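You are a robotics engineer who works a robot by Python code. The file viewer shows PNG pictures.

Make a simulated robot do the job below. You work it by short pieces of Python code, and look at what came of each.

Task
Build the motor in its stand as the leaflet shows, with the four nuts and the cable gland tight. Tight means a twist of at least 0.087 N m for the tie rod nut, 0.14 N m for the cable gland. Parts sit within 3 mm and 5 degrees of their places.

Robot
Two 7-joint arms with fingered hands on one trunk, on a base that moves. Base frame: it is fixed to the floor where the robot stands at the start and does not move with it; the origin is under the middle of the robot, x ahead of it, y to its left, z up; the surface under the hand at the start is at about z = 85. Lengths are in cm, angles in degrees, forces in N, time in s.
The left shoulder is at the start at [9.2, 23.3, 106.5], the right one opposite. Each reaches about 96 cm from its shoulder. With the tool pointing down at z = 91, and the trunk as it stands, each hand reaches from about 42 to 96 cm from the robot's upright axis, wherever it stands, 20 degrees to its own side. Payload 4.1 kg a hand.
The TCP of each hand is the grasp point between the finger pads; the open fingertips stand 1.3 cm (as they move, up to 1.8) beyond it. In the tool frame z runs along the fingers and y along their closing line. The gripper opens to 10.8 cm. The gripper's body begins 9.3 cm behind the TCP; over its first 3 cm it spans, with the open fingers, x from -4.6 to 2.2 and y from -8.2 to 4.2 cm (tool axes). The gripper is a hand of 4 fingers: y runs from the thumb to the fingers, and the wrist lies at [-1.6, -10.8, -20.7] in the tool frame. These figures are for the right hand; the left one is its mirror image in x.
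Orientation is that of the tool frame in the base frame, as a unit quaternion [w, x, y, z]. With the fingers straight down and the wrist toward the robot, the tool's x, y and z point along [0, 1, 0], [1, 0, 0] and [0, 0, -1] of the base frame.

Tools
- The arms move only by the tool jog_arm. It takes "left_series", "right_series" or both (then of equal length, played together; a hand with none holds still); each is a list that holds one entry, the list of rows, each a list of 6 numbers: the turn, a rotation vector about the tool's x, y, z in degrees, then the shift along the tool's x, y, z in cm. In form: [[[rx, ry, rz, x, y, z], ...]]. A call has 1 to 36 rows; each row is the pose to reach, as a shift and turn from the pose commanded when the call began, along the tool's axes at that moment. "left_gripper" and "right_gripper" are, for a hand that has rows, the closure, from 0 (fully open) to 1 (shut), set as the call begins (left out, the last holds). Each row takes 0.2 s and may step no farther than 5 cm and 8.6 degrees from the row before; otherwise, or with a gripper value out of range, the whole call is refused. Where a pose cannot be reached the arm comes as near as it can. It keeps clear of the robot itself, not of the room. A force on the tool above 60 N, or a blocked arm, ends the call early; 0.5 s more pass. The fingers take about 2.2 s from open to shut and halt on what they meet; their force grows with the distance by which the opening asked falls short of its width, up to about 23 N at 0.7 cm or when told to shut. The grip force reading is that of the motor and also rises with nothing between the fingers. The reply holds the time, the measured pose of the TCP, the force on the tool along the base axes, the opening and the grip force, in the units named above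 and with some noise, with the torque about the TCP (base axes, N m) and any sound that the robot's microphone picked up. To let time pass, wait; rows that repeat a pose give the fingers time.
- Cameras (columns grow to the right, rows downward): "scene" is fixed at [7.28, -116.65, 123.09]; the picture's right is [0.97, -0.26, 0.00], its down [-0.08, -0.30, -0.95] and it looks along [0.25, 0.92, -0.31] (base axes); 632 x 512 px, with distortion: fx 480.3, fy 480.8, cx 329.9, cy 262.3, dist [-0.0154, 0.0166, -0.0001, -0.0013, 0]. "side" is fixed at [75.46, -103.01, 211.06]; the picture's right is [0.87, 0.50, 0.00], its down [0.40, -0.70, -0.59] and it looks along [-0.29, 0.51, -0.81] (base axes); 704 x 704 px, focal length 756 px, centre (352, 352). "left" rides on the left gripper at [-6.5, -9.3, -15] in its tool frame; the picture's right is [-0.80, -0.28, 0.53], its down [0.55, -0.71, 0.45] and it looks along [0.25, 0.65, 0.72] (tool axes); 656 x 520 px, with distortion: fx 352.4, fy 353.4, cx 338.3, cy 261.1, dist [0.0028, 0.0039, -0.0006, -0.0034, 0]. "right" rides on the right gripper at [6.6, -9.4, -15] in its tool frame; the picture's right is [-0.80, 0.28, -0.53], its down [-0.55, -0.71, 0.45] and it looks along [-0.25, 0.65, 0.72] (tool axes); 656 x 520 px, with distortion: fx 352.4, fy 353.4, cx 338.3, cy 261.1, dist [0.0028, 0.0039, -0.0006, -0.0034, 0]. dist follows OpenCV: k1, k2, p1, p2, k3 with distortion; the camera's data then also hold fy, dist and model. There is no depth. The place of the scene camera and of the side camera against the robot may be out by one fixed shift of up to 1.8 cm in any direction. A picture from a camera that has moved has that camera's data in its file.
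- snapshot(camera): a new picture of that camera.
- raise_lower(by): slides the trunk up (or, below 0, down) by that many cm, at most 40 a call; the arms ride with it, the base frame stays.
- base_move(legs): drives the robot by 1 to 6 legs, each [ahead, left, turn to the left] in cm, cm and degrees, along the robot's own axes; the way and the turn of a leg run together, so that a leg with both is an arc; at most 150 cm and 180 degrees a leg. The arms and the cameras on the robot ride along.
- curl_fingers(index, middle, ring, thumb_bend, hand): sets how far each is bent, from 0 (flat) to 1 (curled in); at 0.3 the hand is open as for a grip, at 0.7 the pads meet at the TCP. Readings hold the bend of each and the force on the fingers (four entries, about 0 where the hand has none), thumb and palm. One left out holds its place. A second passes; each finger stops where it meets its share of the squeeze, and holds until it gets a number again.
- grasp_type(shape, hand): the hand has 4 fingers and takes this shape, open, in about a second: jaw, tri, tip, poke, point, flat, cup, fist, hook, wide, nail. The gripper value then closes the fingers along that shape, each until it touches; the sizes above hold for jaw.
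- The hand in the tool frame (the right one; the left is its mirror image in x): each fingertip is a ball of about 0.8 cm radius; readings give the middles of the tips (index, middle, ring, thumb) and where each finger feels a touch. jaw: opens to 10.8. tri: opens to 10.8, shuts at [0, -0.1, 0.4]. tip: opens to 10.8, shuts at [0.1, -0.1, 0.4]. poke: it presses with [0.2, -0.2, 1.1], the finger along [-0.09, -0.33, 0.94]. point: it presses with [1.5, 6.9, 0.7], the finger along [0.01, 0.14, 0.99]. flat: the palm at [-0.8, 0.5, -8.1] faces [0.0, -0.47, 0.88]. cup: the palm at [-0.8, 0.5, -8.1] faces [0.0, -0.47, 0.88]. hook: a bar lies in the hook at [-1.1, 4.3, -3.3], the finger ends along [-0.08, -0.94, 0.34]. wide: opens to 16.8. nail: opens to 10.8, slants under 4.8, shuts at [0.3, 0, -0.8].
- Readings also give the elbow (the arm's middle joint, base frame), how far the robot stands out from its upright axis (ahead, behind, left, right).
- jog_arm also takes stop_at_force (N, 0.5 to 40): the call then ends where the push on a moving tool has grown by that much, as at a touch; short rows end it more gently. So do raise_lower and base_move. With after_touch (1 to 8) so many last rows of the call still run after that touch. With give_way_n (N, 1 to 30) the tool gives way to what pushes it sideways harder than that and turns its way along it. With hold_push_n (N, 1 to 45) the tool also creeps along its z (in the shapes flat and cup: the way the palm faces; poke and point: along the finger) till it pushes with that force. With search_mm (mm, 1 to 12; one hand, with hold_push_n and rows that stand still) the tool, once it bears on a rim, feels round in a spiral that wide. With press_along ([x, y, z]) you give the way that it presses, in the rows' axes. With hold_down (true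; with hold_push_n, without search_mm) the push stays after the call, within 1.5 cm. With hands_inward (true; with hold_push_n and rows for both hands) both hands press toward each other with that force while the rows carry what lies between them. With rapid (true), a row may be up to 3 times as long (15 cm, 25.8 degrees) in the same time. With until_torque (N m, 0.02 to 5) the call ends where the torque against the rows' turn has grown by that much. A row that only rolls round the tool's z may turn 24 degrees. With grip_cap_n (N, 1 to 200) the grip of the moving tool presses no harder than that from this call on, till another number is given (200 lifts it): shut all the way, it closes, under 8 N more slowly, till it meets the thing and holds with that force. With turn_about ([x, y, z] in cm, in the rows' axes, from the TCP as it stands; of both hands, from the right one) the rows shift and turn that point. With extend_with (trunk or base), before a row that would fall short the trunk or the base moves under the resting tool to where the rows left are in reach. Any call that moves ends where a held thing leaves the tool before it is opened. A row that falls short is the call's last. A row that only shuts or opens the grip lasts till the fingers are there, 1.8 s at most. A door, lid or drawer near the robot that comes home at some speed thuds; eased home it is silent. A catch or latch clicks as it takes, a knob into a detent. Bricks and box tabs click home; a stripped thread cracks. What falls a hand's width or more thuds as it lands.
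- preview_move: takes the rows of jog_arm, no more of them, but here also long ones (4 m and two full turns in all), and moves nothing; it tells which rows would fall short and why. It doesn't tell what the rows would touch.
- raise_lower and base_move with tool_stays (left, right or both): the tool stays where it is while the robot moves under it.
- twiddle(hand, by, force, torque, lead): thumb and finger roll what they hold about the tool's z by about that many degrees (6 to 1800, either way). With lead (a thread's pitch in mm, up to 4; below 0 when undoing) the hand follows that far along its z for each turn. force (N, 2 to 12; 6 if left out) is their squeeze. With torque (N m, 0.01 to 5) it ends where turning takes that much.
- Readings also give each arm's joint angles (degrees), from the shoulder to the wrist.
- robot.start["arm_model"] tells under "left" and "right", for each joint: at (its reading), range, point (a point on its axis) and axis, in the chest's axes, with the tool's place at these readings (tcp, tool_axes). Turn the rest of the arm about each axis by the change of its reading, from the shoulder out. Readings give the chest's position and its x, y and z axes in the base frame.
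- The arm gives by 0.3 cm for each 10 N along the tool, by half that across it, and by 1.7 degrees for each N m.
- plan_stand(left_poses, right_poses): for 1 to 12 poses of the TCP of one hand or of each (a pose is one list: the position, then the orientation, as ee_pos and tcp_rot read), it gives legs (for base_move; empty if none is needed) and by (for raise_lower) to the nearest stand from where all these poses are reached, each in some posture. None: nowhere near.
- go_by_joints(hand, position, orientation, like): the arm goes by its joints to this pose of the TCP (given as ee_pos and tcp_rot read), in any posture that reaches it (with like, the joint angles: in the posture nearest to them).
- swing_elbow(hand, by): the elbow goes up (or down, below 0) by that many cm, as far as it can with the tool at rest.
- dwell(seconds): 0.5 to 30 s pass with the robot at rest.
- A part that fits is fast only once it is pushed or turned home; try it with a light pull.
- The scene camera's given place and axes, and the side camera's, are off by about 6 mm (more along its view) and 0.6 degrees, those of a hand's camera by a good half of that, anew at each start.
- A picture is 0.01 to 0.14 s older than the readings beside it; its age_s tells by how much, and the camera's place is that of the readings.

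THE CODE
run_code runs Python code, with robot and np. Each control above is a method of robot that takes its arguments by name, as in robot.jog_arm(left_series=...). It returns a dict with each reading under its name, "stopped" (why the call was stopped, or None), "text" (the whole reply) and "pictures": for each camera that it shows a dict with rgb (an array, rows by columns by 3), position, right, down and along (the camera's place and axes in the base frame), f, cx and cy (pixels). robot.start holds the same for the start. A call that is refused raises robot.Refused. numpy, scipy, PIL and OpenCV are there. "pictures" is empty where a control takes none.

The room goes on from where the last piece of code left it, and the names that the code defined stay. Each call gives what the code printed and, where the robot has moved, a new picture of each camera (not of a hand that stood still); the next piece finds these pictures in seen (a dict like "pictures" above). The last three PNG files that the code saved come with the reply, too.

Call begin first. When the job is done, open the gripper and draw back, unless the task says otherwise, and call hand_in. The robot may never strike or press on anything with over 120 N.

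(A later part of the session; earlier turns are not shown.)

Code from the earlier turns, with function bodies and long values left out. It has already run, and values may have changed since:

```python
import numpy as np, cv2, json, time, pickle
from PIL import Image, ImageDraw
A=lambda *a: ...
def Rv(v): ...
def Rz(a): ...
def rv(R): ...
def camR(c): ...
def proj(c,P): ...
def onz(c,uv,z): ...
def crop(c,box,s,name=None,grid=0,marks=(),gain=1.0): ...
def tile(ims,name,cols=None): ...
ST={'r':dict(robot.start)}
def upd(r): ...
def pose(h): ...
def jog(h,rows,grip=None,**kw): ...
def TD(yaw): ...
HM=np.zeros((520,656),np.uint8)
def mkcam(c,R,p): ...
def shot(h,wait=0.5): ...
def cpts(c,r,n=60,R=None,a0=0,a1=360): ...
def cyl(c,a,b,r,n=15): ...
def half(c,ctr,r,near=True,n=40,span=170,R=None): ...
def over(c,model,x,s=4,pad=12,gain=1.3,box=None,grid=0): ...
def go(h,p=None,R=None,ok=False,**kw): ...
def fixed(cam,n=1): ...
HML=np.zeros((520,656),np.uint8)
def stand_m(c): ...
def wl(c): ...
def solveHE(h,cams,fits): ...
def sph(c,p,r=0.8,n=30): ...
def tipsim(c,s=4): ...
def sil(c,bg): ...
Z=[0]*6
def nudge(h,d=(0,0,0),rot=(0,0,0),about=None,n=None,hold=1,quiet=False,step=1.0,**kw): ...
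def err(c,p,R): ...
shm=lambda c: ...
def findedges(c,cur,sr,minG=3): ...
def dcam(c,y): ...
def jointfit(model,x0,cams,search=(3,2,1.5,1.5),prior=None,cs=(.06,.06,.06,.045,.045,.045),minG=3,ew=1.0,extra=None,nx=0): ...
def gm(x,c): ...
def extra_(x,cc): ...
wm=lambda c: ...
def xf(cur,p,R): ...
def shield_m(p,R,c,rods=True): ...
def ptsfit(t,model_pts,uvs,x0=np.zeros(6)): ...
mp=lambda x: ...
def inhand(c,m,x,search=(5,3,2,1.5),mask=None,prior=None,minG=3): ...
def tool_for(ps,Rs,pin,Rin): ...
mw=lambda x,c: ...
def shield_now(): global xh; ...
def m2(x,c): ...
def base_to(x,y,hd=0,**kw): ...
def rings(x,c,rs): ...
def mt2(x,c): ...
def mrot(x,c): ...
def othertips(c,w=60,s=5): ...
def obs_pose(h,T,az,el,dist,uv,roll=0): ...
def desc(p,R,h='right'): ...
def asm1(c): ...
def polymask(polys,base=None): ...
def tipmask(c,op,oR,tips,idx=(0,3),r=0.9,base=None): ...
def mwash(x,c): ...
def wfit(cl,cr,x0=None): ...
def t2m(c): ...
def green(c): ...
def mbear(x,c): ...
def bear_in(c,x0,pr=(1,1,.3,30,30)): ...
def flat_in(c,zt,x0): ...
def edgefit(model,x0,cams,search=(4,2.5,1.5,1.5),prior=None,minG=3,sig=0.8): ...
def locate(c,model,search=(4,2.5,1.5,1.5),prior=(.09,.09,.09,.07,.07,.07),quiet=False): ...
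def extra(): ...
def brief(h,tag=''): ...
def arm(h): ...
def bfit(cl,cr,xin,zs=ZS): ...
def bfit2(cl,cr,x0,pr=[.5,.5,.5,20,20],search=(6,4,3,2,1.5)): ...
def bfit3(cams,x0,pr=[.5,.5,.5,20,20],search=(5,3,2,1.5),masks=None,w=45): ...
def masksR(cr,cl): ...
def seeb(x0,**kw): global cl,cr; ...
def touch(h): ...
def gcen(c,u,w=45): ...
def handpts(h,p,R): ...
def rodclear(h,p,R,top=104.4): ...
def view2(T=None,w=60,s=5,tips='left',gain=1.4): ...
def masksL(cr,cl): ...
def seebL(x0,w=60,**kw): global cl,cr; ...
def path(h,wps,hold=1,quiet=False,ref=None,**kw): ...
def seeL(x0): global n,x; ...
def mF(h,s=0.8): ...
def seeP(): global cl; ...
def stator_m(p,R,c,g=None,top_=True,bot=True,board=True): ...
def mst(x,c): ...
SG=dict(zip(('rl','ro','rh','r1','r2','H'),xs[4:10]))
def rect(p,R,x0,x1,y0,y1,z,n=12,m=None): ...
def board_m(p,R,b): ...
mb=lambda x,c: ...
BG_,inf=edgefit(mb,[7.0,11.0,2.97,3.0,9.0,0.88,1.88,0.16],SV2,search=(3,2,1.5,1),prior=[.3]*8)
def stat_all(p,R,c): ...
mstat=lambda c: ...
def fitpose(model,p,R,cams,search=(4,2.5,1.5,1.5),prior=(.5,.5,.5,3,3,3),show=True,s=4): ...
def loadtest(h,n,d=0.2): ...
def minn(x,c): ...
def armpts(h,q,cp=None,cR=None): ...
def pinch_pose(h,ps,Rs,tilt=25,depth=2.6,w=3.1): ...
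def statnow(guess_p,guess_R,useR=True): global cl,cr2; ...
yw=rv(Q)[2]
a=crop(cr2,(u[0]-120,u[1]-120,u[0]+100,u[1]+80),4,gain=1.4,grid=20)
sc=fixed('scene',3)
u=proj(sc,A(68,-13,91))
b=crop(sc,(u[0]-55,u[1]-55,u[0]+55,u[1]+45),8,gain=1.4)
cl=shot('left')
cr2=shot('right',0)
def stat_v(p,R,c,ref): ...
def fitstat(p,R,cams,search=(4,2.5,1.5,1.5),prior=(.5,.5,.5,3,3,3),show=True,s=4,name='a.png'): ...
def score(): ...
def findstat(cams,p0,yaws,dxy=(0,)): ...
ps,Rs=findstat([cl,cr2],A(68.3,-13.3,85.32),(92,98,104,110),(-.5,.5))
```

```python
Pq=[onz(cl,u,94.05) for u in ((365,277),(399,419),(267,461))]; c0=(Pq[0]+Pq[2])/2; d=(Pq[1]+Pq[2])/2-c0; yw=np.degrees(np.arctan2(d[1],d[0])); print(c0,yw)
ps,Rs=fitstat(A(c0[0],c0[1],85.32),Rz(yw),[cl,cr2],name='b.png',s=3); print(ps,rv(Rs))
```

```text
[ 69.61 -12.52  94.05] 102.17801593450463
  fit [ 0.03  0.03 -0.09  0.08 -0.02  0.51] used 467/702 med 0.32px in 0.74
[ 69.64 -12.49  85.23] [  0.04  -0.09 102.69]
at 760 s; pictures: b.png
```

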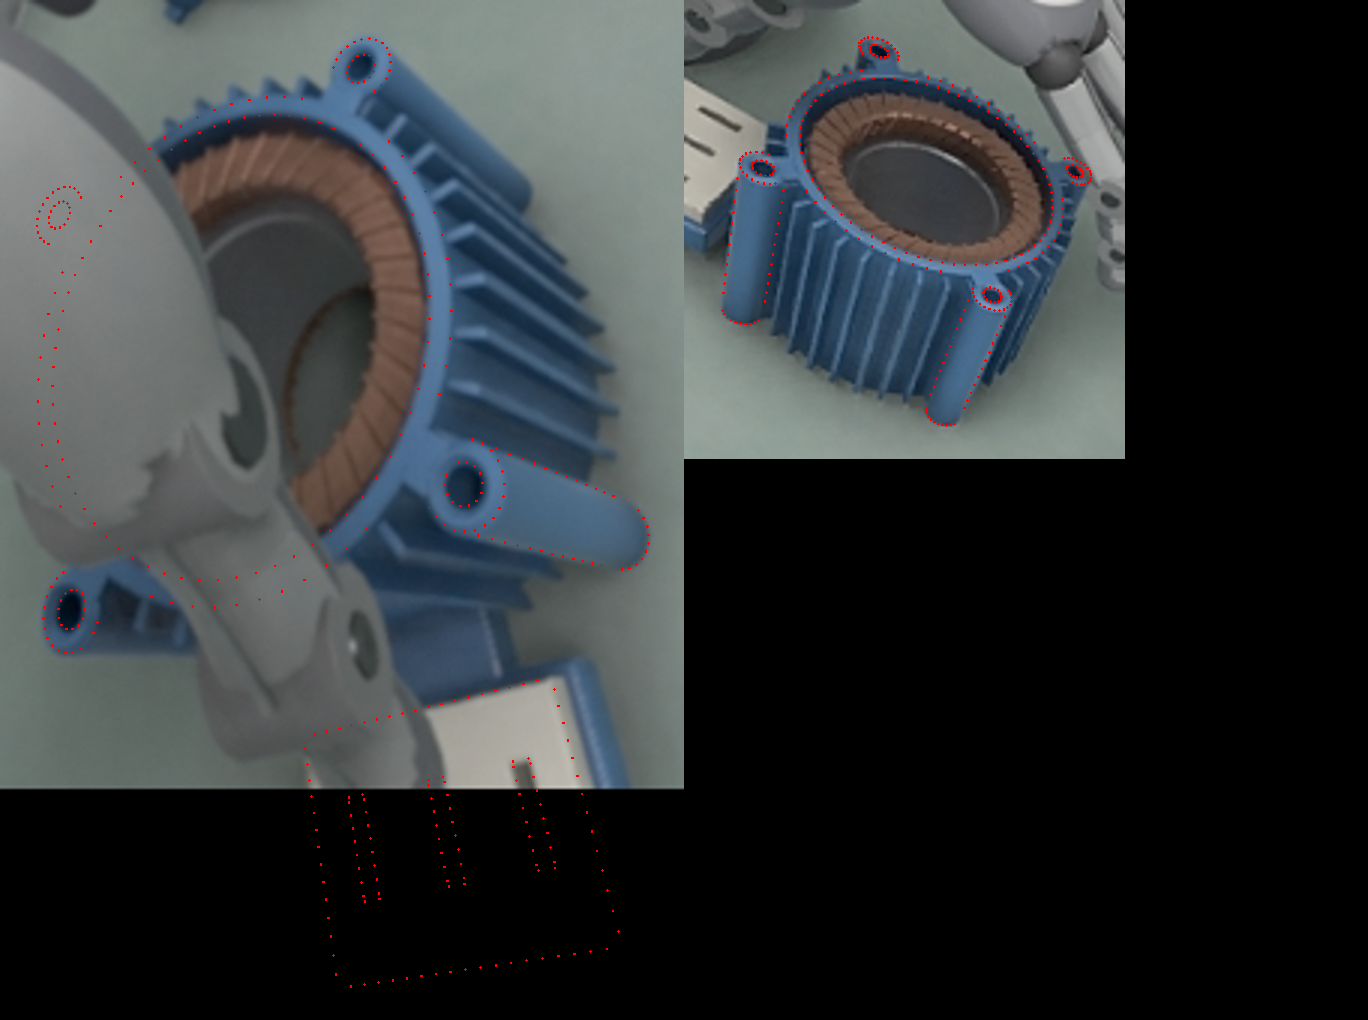

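```python
PST=A(ps[0],ps[1],85.28); RST=Rz(rv(Rs)[2]); mstat=lambda c: stat_v(PST,RST,c,(PST,RST))
def wall_pose(ps,Rs,az,tilt=20,depth=2.6,ro=5.95):
    o=Rs@A(np.cos(np.radians(az)),np.sin(np.radians(az)),0); up=Rs[:,2]; t=np.radians(tilt)
    y=-o*np.cos(t)+up*np.sin(t); z=-up*np.cos(t)-o*np.sin(t); R=np.array([np.cross(y,z),y,z]).T
    a,b=1.98,ro+0.58; mid=ps+up*(SG['H']-depth-(b-a)/2*np.tan(t))+o*(a+b)/2
    return mid-R@A(0,0,0.35),R
pw,Rw=wall_pose(PST,RST,0,18,2.7,5.17); desc(pw,Rw,'left')
nudge('left',(0,0,3),quiet=True); upd(robot.grasp_type(shape='tri',hand='left'))
go('left',pw+A(0,0,7),Rw,grip=0.65); arm('left')
cl=locate(shot('left'),mstat); dp,dr=err(cl,pw,Rw); print(dp,dr)
nudge('left',dp*A(1,1,0),dr,quiet=True); nudge('left',(0,0,dp[2]),step=0.7,stop_at_force=4); touch('left')
cl=locate(shot('left'),mstat); print(err(cl,pw,Rw)); cr=locate(shot('right',0),mstat)
u=proj(cr,PST+A(0,0,9)); crop(cr,(u[0]-110,u[1]-130,u[0]+110,u[1]+80),4,'a.png',gain=1.4)
```

```text
tcp [68.77 -8.62 91.03] yaw -77 tilt 18 wrist [ 66.67   8.   107.38] cam [ 58.83   3.62 103.14]
[l] t=763 p=[68.77 -8.66 98.15] yaw=-77.1 tilt=18.1 F=[ 0.5  0.1 -0.9] T=[ 0.    0.02 -0.01] w=6.0 g=0.0 ff=[0.0, 0.0, 0.1, 0.1, 0.1, 0.0]  
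  q [83.1, 40.9, -81.0, 97.6, 97.4, -25.7, -9.7] elbow [47.3, 36.4, 121.38]
  locate l [-0.01 -0.01 -0.03 -0.06  0.07  0.03] used 268/430 med 0.27px in 0.77
[ 0.01 -0.01 -7.22] [-0.03  0.02 -0.22]
[l] t=768 p=[68.67 -8.66 90.91] yaw=-77.1 tilt=18.1 F=[ 0.1  0.1 -0.3] T=[ 0.    0.01 -0.02] w=3.94 g=0.0 ff=[0.1, 0.0, 0.1, 0.2, 0.3, 0.1]  
  touch [' [-, -, -, [0.1, -1.95, 0.57]]'] tips [[-1.02, 2.59, 0.44], [0.18, -2.79, 0.29]]
  locate l [-0.06  0.03  0.03 -0.07  0.13  0.08] used 203/430 med 0.29px in 0.74
(array([-0.03,  0.07,  0.07]), array([-0.01, -0.03, -0.19]))
  locate r [-0.02  0.03 -0.01 -0.04 -0.03 -0.01] used 276/306 med 0.24px in 0.76
at 769 s; pictures: scene, left, side, a.png
```

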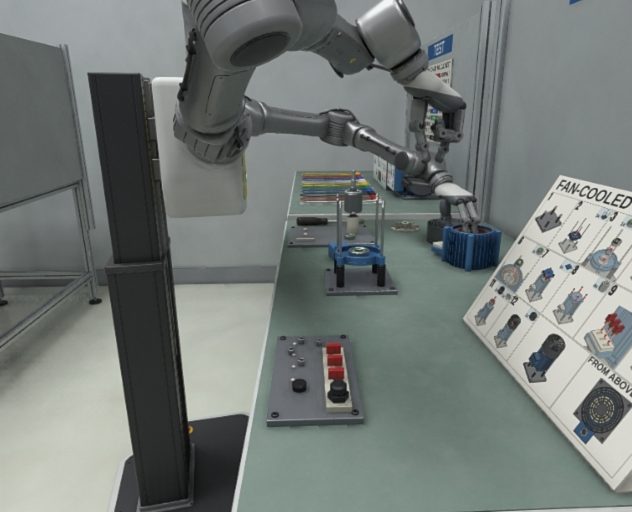

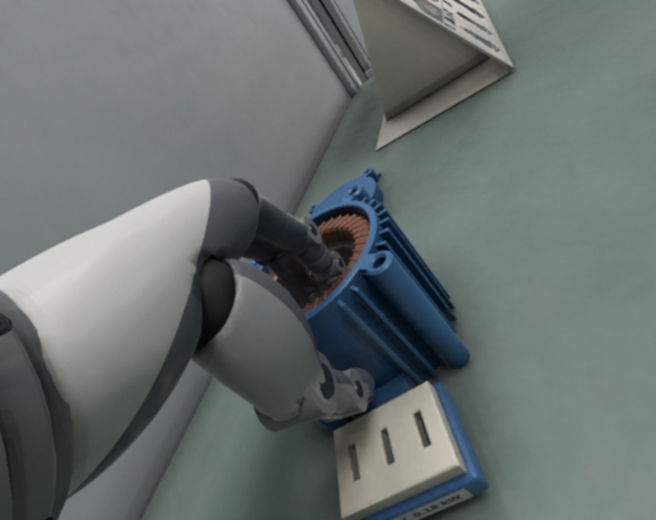

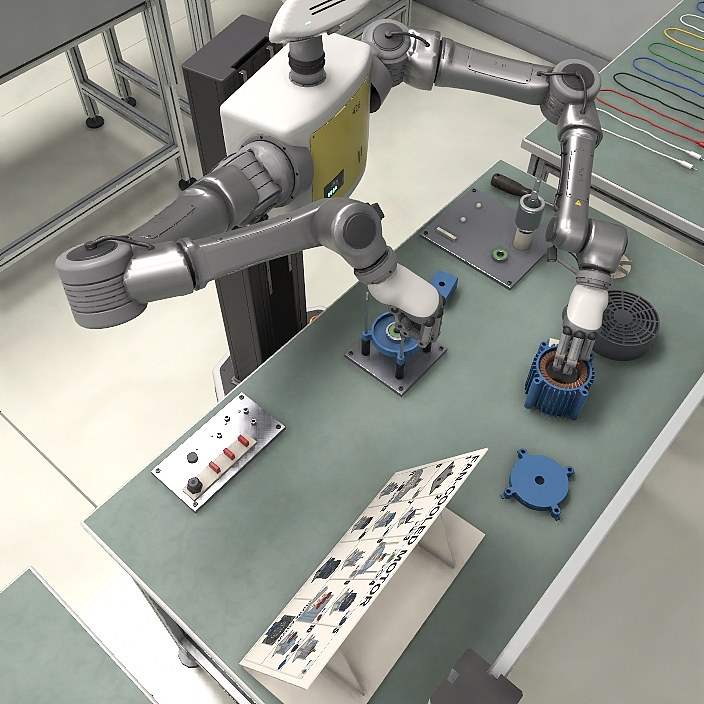

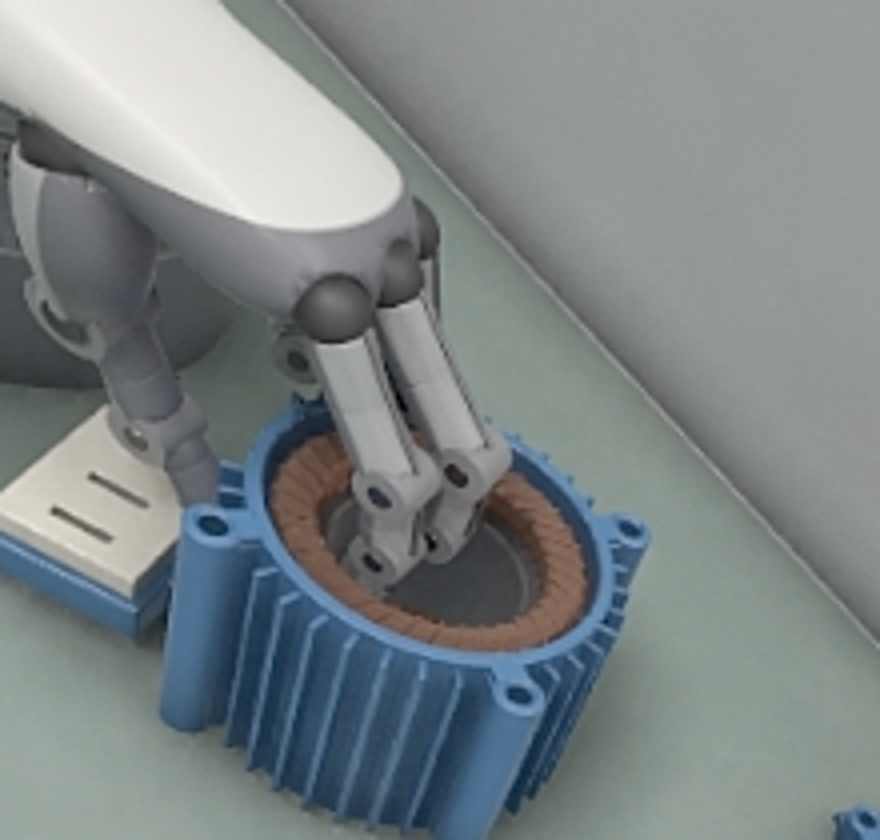

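```python
nudge('left',RST@A(0.25,0,0),n=1,quiet=True)
jog('left',[Z]*6,grip=1.0,grip_cap_n=200); mF('left')
loadtest('left',7)
```

```text
meanF [1.39, 1.69, -0.45] ff [9.0, 9.4, 0.1, 0.0, 20.5, 0.0] w 2.7
  touch [' [[-1.04, 1.77, 0.18], [1.08, 1.81, 0.21], -, [-0.01, -1.6, 0.46]]'] tips [[-0.87, 2.12, 0.4], [0.08, -2.09, 0.35]]
0 z 90.97 F [2.35, 1.12, -3.75] T [0.16, 0.0, -0.01] ff [9.5, 9.4, 0.0, 0.0, 19.5, 0.1] ['left_touch: [[-1.13, 1.76, 0.31], [1.03, 1.78, 0.22], -, [-0.03, -1.63, 0.46]]']
1 z 90.91 F [-0.58, 1.94, -9.88] T [0.18, 0.0, -0.07] ff [9.3, 10.6, 0.0, 0.0, 19.3, 0.0] ['left_touch: [[-1.2, 1.72, 0.32], [1.22, 1.67, 0.26], -, [-0.05, -1.71, 0.38]]']
2 z 91.01 F [-0.64, 2.26, -13.8] T [0.24, 0.03, -0.09] ff [9.4, 10.8, 0.1, 0.0, 19.3, 0.0] ['left_touch: [[-1.14, 1.62, 0.26], [1.2, 1.74, 0.28], -, [-0.02, -1.74, 0.48]]']
3 z 91.23 F [-0.44, 1.48, -14.76] T [0.25, 0.07, -0.06] ff [9.9, 10.6, 0.1, 0.0, 18.5, 0.1] ['left_touch: [[-1.19, 1.62, 0.12], [1.19, 1.6, 0.34], -, [-0.07, -1.71, 0.39]]']
4 z 91.57 F [-0.74, 0.49, -14.34] T [0.25, 0.04, -0.11] ff [9.4, 10.6, 0.0, 0.0, 18.2, 0.0] ['left_touch: [[-1.08, 1.59, 0.2], [1.31, 1.67, 0.33], -, [-0.05, -1.72, 0.45]]']
5 z 91.7 F [1.48, -0.73, -14.35] T [0.26, 0.04, -0.09] ff [10.4, 10.9, 0.0, 0.0, 17.2, 0.0] ['left_touch: [[-1.14, 1.58, 0.19], [1.3, 1.72, 0.31], -, [0.0, -1.74, 0.4]]']
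6 z 91.85 F [2.46, 0.43, -14.53] T [0.24, 0.04, -0.04] ff [10.6, 10.7, 0.1, 0.1, 17.9, 0.0] ['left_touch: [[-1.26, 1.71, 0.29], [1.29, 1.72, 0.32], -, [0.05, -1.7, 0.41]]']
at 783 s; pictures: scene, left, side
```

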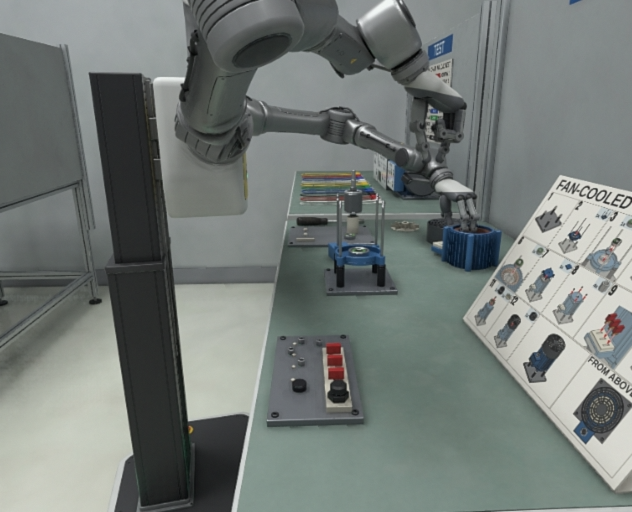

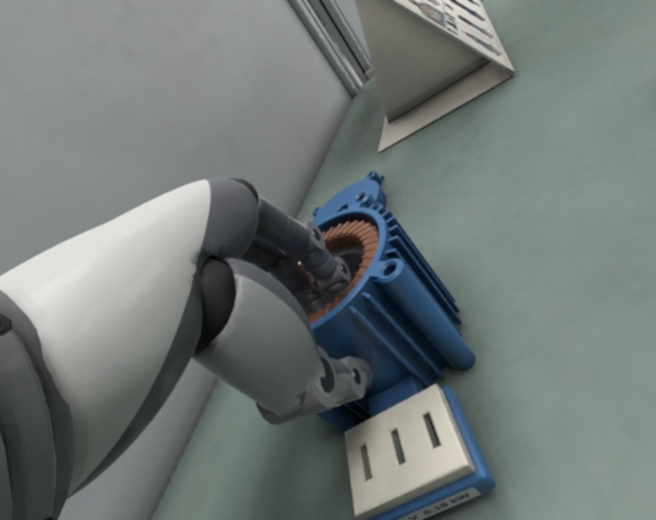

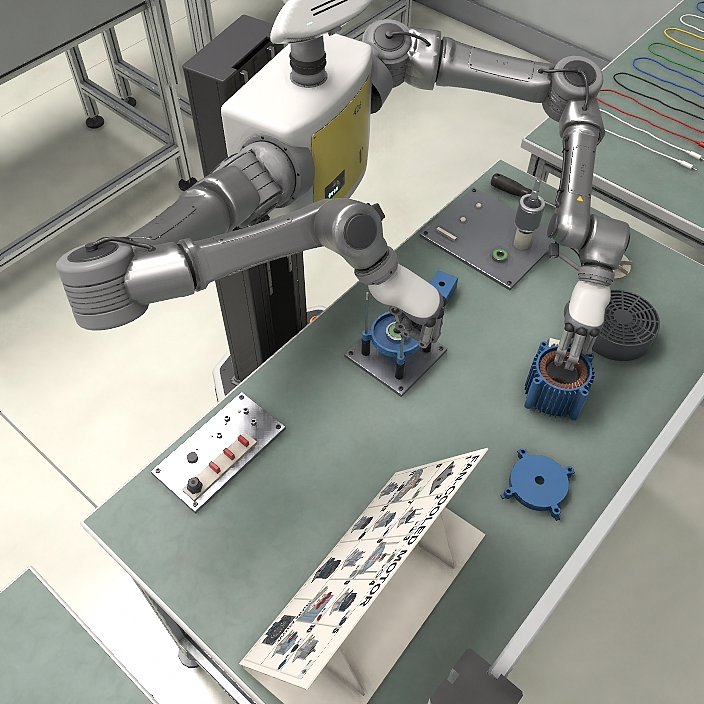

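```python
cl=shot('left'); cl['mask']=HML; cr2=shot('right',0); cr2=mkcam(cr2,camR(cr),cr['position']); cr2['mask']=HM
for tl in (0,2,4):
    Q=Rv(RST@A(0,-tl,0)); pv=PST+RST@A(-5.2,0,0)
    a,b=fitstat(Q@(PST-pv)+pv,Q@RST,[cl,cr2],show=False); print(tl,a-PST,rv(RST.T@b),ST['inf'])
a,b=fitstat(PST,RST,[cl,cr2],name='b.png',s=3)
```

```text
0 [ 0.    0.05 -0.05] [-0.1   0.21  0.04] used 459/736 med 0.39px in 0.65
2 [-0.09  0.25  0.05] [ 0.64 -2.52  1.37] used 359/736 med 0.60px in 0.50
4 [-0.23 -0.08  0.22] [ 1.21 -3.65 -0.59] used 394/860 med 0.71px in 0.44
  fit [ 0.    0.05 -0.05 -0.18 -0.14  0.04] used 459/736 med 0.39px in 0.65
at 783 s; pictures: scene, side, b.png
```

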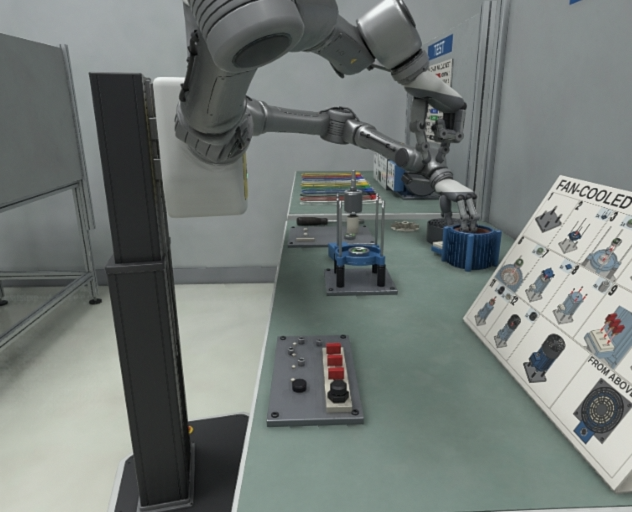

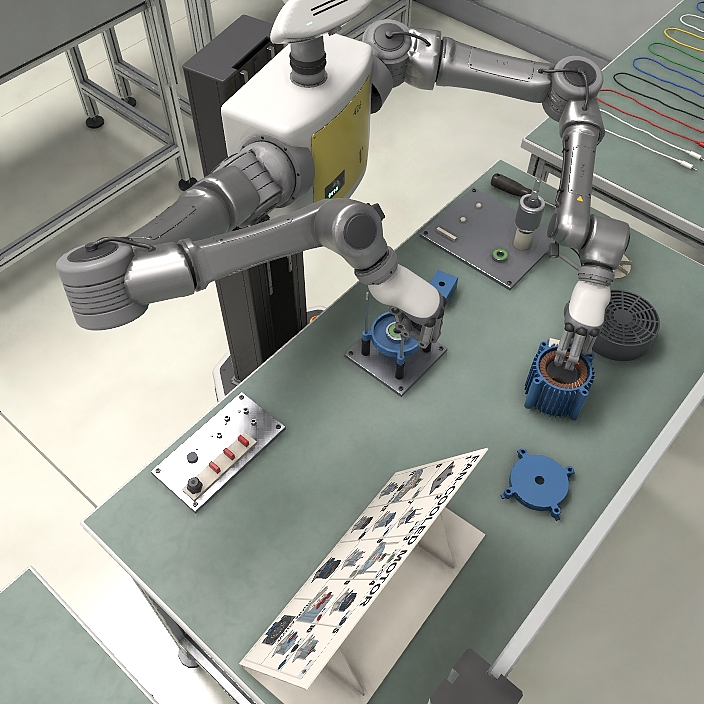

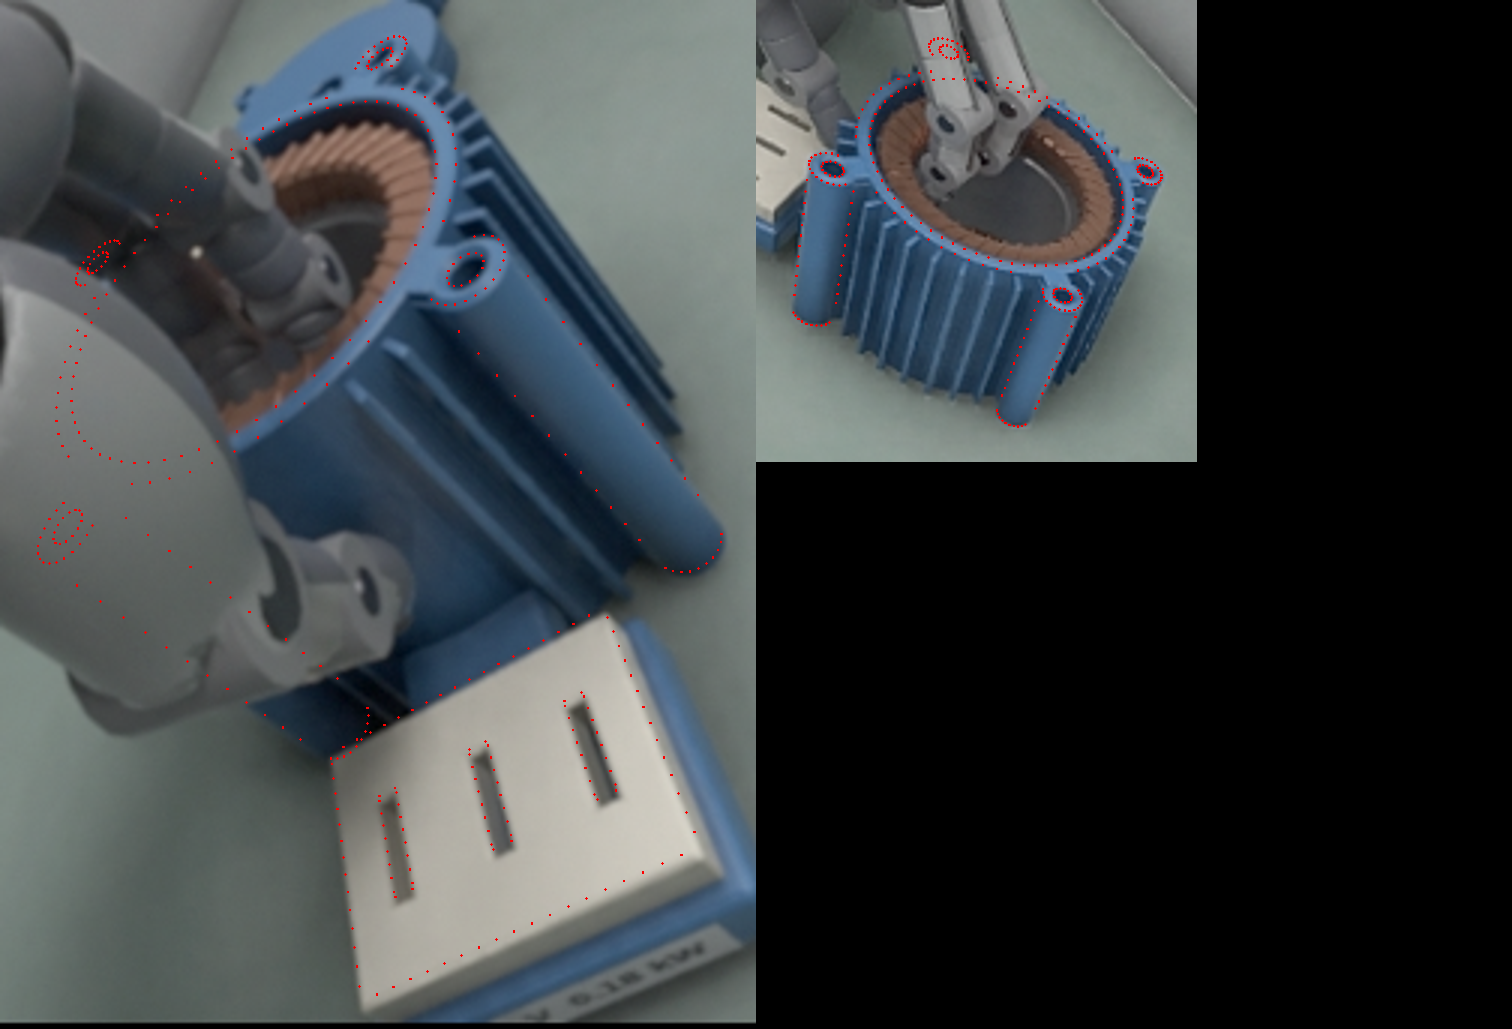

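```python
nudge('left',(0,0,-0.55),n=3); jog('left',[Z]*3,grip=0.62); nudge('left',(0,0,8),step=1.0,stop_at_force=6)
upd(robot.grasp_type(shape='wide',hand='left'))
sy=rv(RST)[2]; RG=TD(sy+45+180-25.4-360); T=PST+A(0,0,SG['H']); pg=T+RG@A(-1.75,-0.1,0)
go('left',pg+A(0,0,4),RG,grip=0.18); arm('left')
cl=locate(shot('left'),mstat); dp,dr=err(cl,pg+A(0,0,-2.6),RG); print(dp,dr)
nudge('left',dp*A(1,1,0),dr,quiet=True); nudge('left',(0,0,dp[2]),step=0.7,stop_at_force=4); touch('left')
jog('left',[Z]*8,grip=1.0,grip_cap_n=200); mF('left')
```

```text
[l] t=785 p=[68.72 -8.22 91.79] yaw=-77.1 tilt=17.6 F=[ 2.2  1.3 -5.2] T=[ 0.2   0.04 -0.06] w=2.56 g=23.3 ff=[10.2, 11.1, 0.0, 0.0, 19.9, 0.0]  
[l] t=791 p=[68.68 -8.31 99.78] yaw=-77.1 tilt=17.6 F=[-0.7  0.7  0. ] T=[ 0.   -0.01 -0.01] w=4.2 g=0.0 ff=[0.0, 0.0, 0.0, 0.1, 0.0, 0.1]  
[l] t=793 p=[ 68.08 -13.25  97.99] yaw=-57.7 tilt=0.3 F=[0.3 0.4 0.5] T=[0.01 0.   0.03] w=14.5 g=4.8 ff=[0.1, 0.0, 0.0, 0.0, 0.1, 0.1]  
  q [96.7, 30.8, -92.8, 95.2, 76.5, -38.3, 36.6] elbow [49.15, 27.3, 126.71]
  locate l [-0.01 -0.01 -0.05 -0.13  0.01  0.02] used 210/430 med 0.29px in 0.76
[-0.09 -0.   -6.67] [0.26 0.25 0.24]
[l] t=797 p=[ 67.97 -13.22  91.57] yaw=-58.0 tilt=0.4 F=[ 0.1  0.6 -0.6] T=[-0.05 -0.02 -0.01] w=13.88 g=0.0 ff=[0.0, 0.1, 0.1, 0.0, 0.0, 0.0]  
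  touch [] tips [[-0.86, 7.62, -0.61], [0.89, -7.71, -0.49]]
  meanF [-1.83, 2.99, 4.91] ff [23.8, 9.5, 7.0, 0.0, 50.9, 0.0] w 10.21
  touch [' [[-0.91, 5.5, -2.3], [0.98, 6.05, 0.42], [2.72, 6.04, -0.22], [0.42, -5.46, -2.32]]'] tips [[-1.03, 6.57, 0.2], [0.69, -5.94, 0.08]]
at 801 s; pictures: scene, left, side
```

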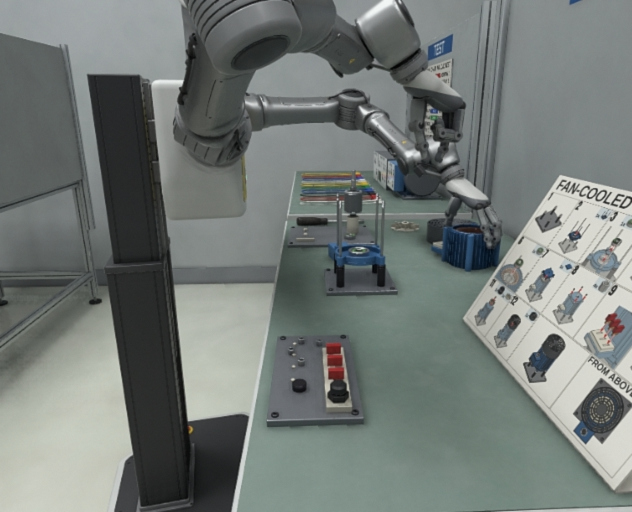

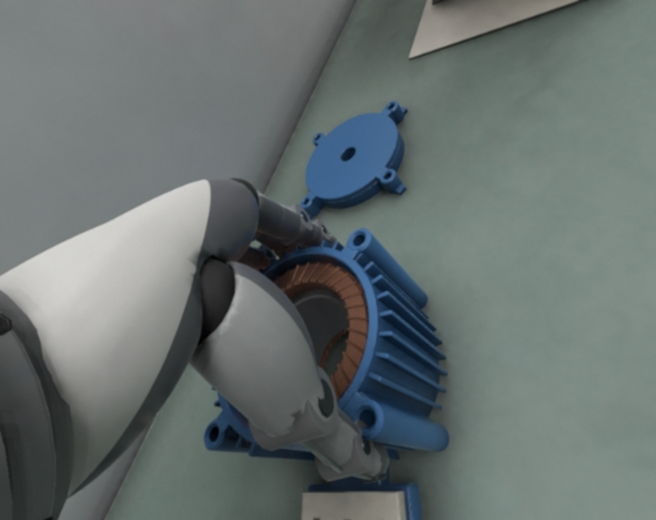

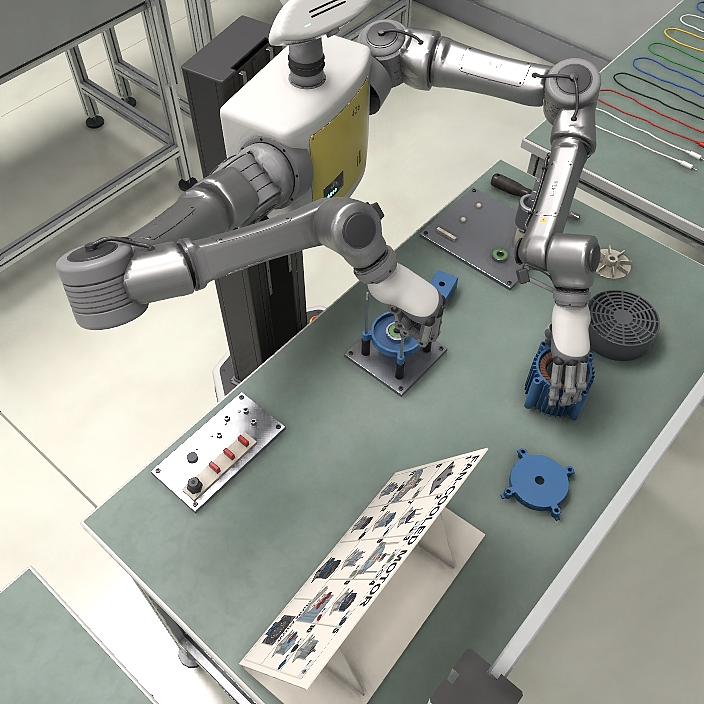

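```python
nudge('left',(0,0,0.7),n=3,quiet=True); mF('left',0.5)
pW,RW=pose('left')
nudge('left',(0,0,0),(0,0,22),about=PST,n=10); mF('left',0.5); print(ST['r']['left_torque'])
cl=shot('left'); cl['mask']=HML; cr2=shot('right',0); cr2=mkcam(cr2,camR(cr),cr['position']); cr2['mask']=HM
ps,Rs=findstat([cl,cr2],PST,(sy+12,sy+15,sy+18,sy+21),(-.3,.3))
```

```text
meanF [-3.23, 2.08, -9.0] ff [22.6, 9.6, 7.3, 0.1, 47.4, 0.1] w 10.25
  touch [' [[-0.91, 5.47, -2.18], [1.03, 6.05, 0.43], [2.7, 5.98, -0.17], [0.39, -5.32, -2.18]]'] tips [[-1.03, 6.49, 0.26], [0.69, -5.94, 0.08]]
[l] t=806 p=[ 68.42 -13.7   92.19] yaw=-37.7 tilt=0.2 F=[1.1 4.7 1.1] T=[ 0.04  0.3  -1.12] w=10.12 g=23.0 ff=[20.4, 10.9, 9.6, 0.0, 59.8, 0.0]  
  meanF [1.28, 4.37, 1.78] ff [20.3, 10.8, 9.6, 0.0, 59.8, 0.0] w 10.12
  touch [' [[-0.82, 5.32, -1.7], [0.89, 5.86, 0.37], [2.6, 6.03, -0.1], [0.55, -5.32, -1.33]]'] tips [[-1.08, 6.13, 0.35], [0.75, -6.03, 0.23]]
[0.05, 0.32, -1.15]
  fit [ 0.03  0.    0.01 -0.   -0.24 -0.01] used 573/860 med 0.36px in 0.71
  found [ 69.83 -12.38  85.23] [ -0.32  -0.18 122.57]
at 806 s; pictures: scene, left, side
```

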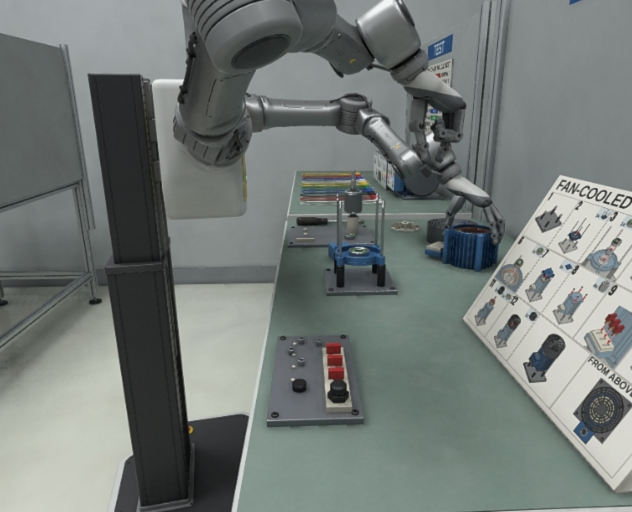

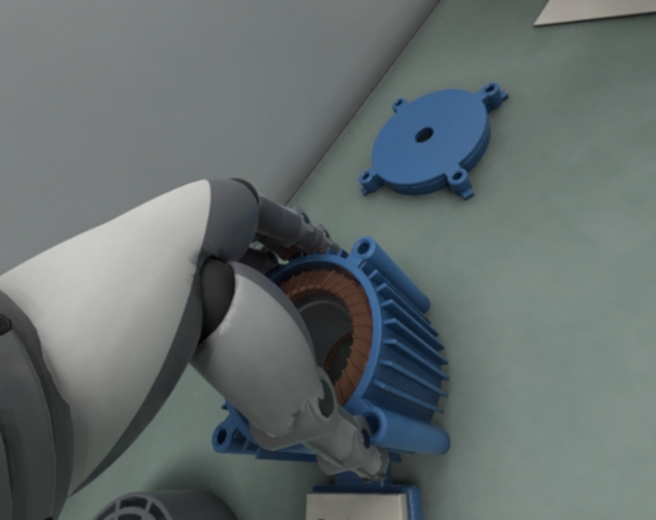

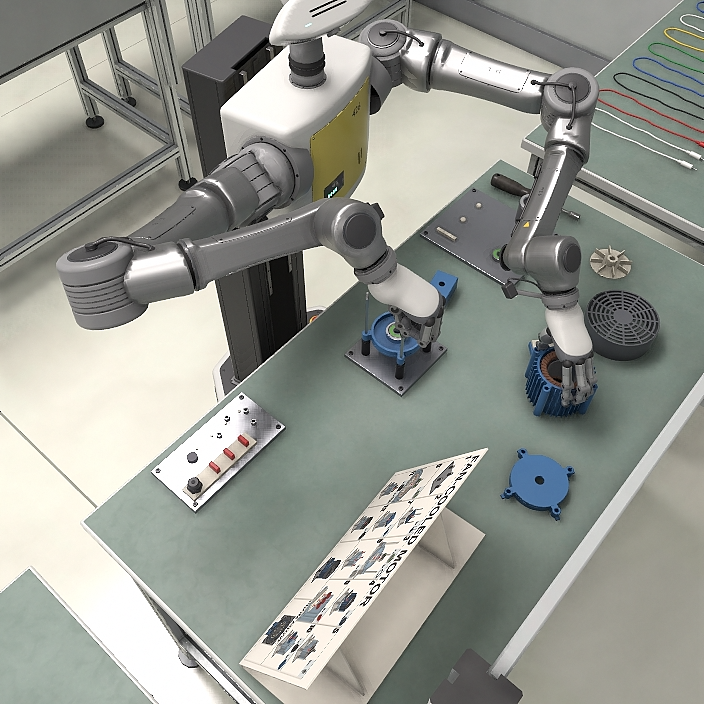

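```python
PST=A(ps[0],ps[1],85.28)
nudge('left',(0,0,0),(0,0,24),about=PST,n=10); mF('left',0.5); arm('left')
assert ST['r']['left_gripper_width']>9.5
nudge('left',(0,0,0),(0,0,22.5),about=PST,n=10); mF('left',0.5); arm('left')
nudge('left',(0,0,0),(0,0,-2.2),about=PST,n=2); jog('left',[Z]*4,grip=0.15); nudge('left',(0,0,6),step=1)
cl=shot('left'); cl['mask']=HML; cr2=shot('right',0); cr2=mkcam(cr2,camR(cr),cr['position']); cr2['mask']=HM
ps,Rs=findstat([cl,cr2],PST,(163,166,169,172),(-.4,.4))
```

```text
[l] t=809 p=[ 68.89 -14.35  92.36] yaw=-13.8 tilt=0.6 F=[0.8 4.1 3.8] T=[-0.02  0.26 -1.28] w=10.13 g=22.6 ff=[18.3, 10.3, 9.6, 0.1, 57.8, 0.0]  
  meanF [0.33, 4.75, 4.25] ff [18.4, 10.3, 9.6, 0.1, 57.6, 0.0] w 10.13
  touch [' [[-0.78, 5.27, -1.65], [1.03, 5.89, 0.45], [2.61, 6.02, -0.14], [0.41, -5.35, -1.63]]'] tips [[-1.08, 6.13, 0.35], [0.75, -6.03, 0.23]]
  q [89.1, 20.9, -92.0, 92.6, 49.5, -65.2, 90.6] elbow [49.81, 22.84, 120.15]
[l] t=812 p=[ 69.71 -14.49  92.34] yaw=8.8 tilt=0.4 F=[-1.7  2.1  5. ] T=[-0.13  0.08 -1.24] w=10.14 g=23.8 ff=[18.5, 10.0, 9.7, 0.1, 57.9, 0.1]  
  meanF [-1.17, 1.85, 5.0] ff [18.4, 10.1, 9.7, 0.0, 57.9, 0.0] w 10.14
  touch [' [[-0.84, 5.16, -1.59], [1.01, 5.9, 0.41], [2.67, 6.01, 0.03], [0.42, -5.41, -1.59]]'] tips [[-0.94, 6.12, 0.45], [0.75, -6.03, 0.23]]
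  q [90.6, 14.4, -91.3, 86.2, 53.4, -79.5, 107.5] elbow [49.26, 18.51, 119.97]
[l] t=814 p=[ 69.71 -14.53  92.35] yaw=8.3 tilt=0.5 F=[-2.1 -0.2  4.9] T=[ 0.   -0.01 -0.36] w=10.41 g=23.2 ff=[17.2, 9.6, 8.9, 0.0, 52.1, 0.0]  
[l] t=818 p=[ 69.76 -14.34  98.16] yaw=8.8 tilt=0.5 F=[-0.5  0.2 -0.3] T=[-0.01 -0.04  0.01] w=14.16 g=0.1 ff=[0.0, 0.1, 0.1, 0.0, 0.1, 0.0]  
  fit [ 0.02  0.02 -0.01  0.38 -0.16 -0.1 ] used 523/826 med 0.33px in 0.66
  found [ 69.86 -12.34  85.06] [ -0.2   -0.72 169.44]
at 819 s; pictures: scene, left, side, b.png
```

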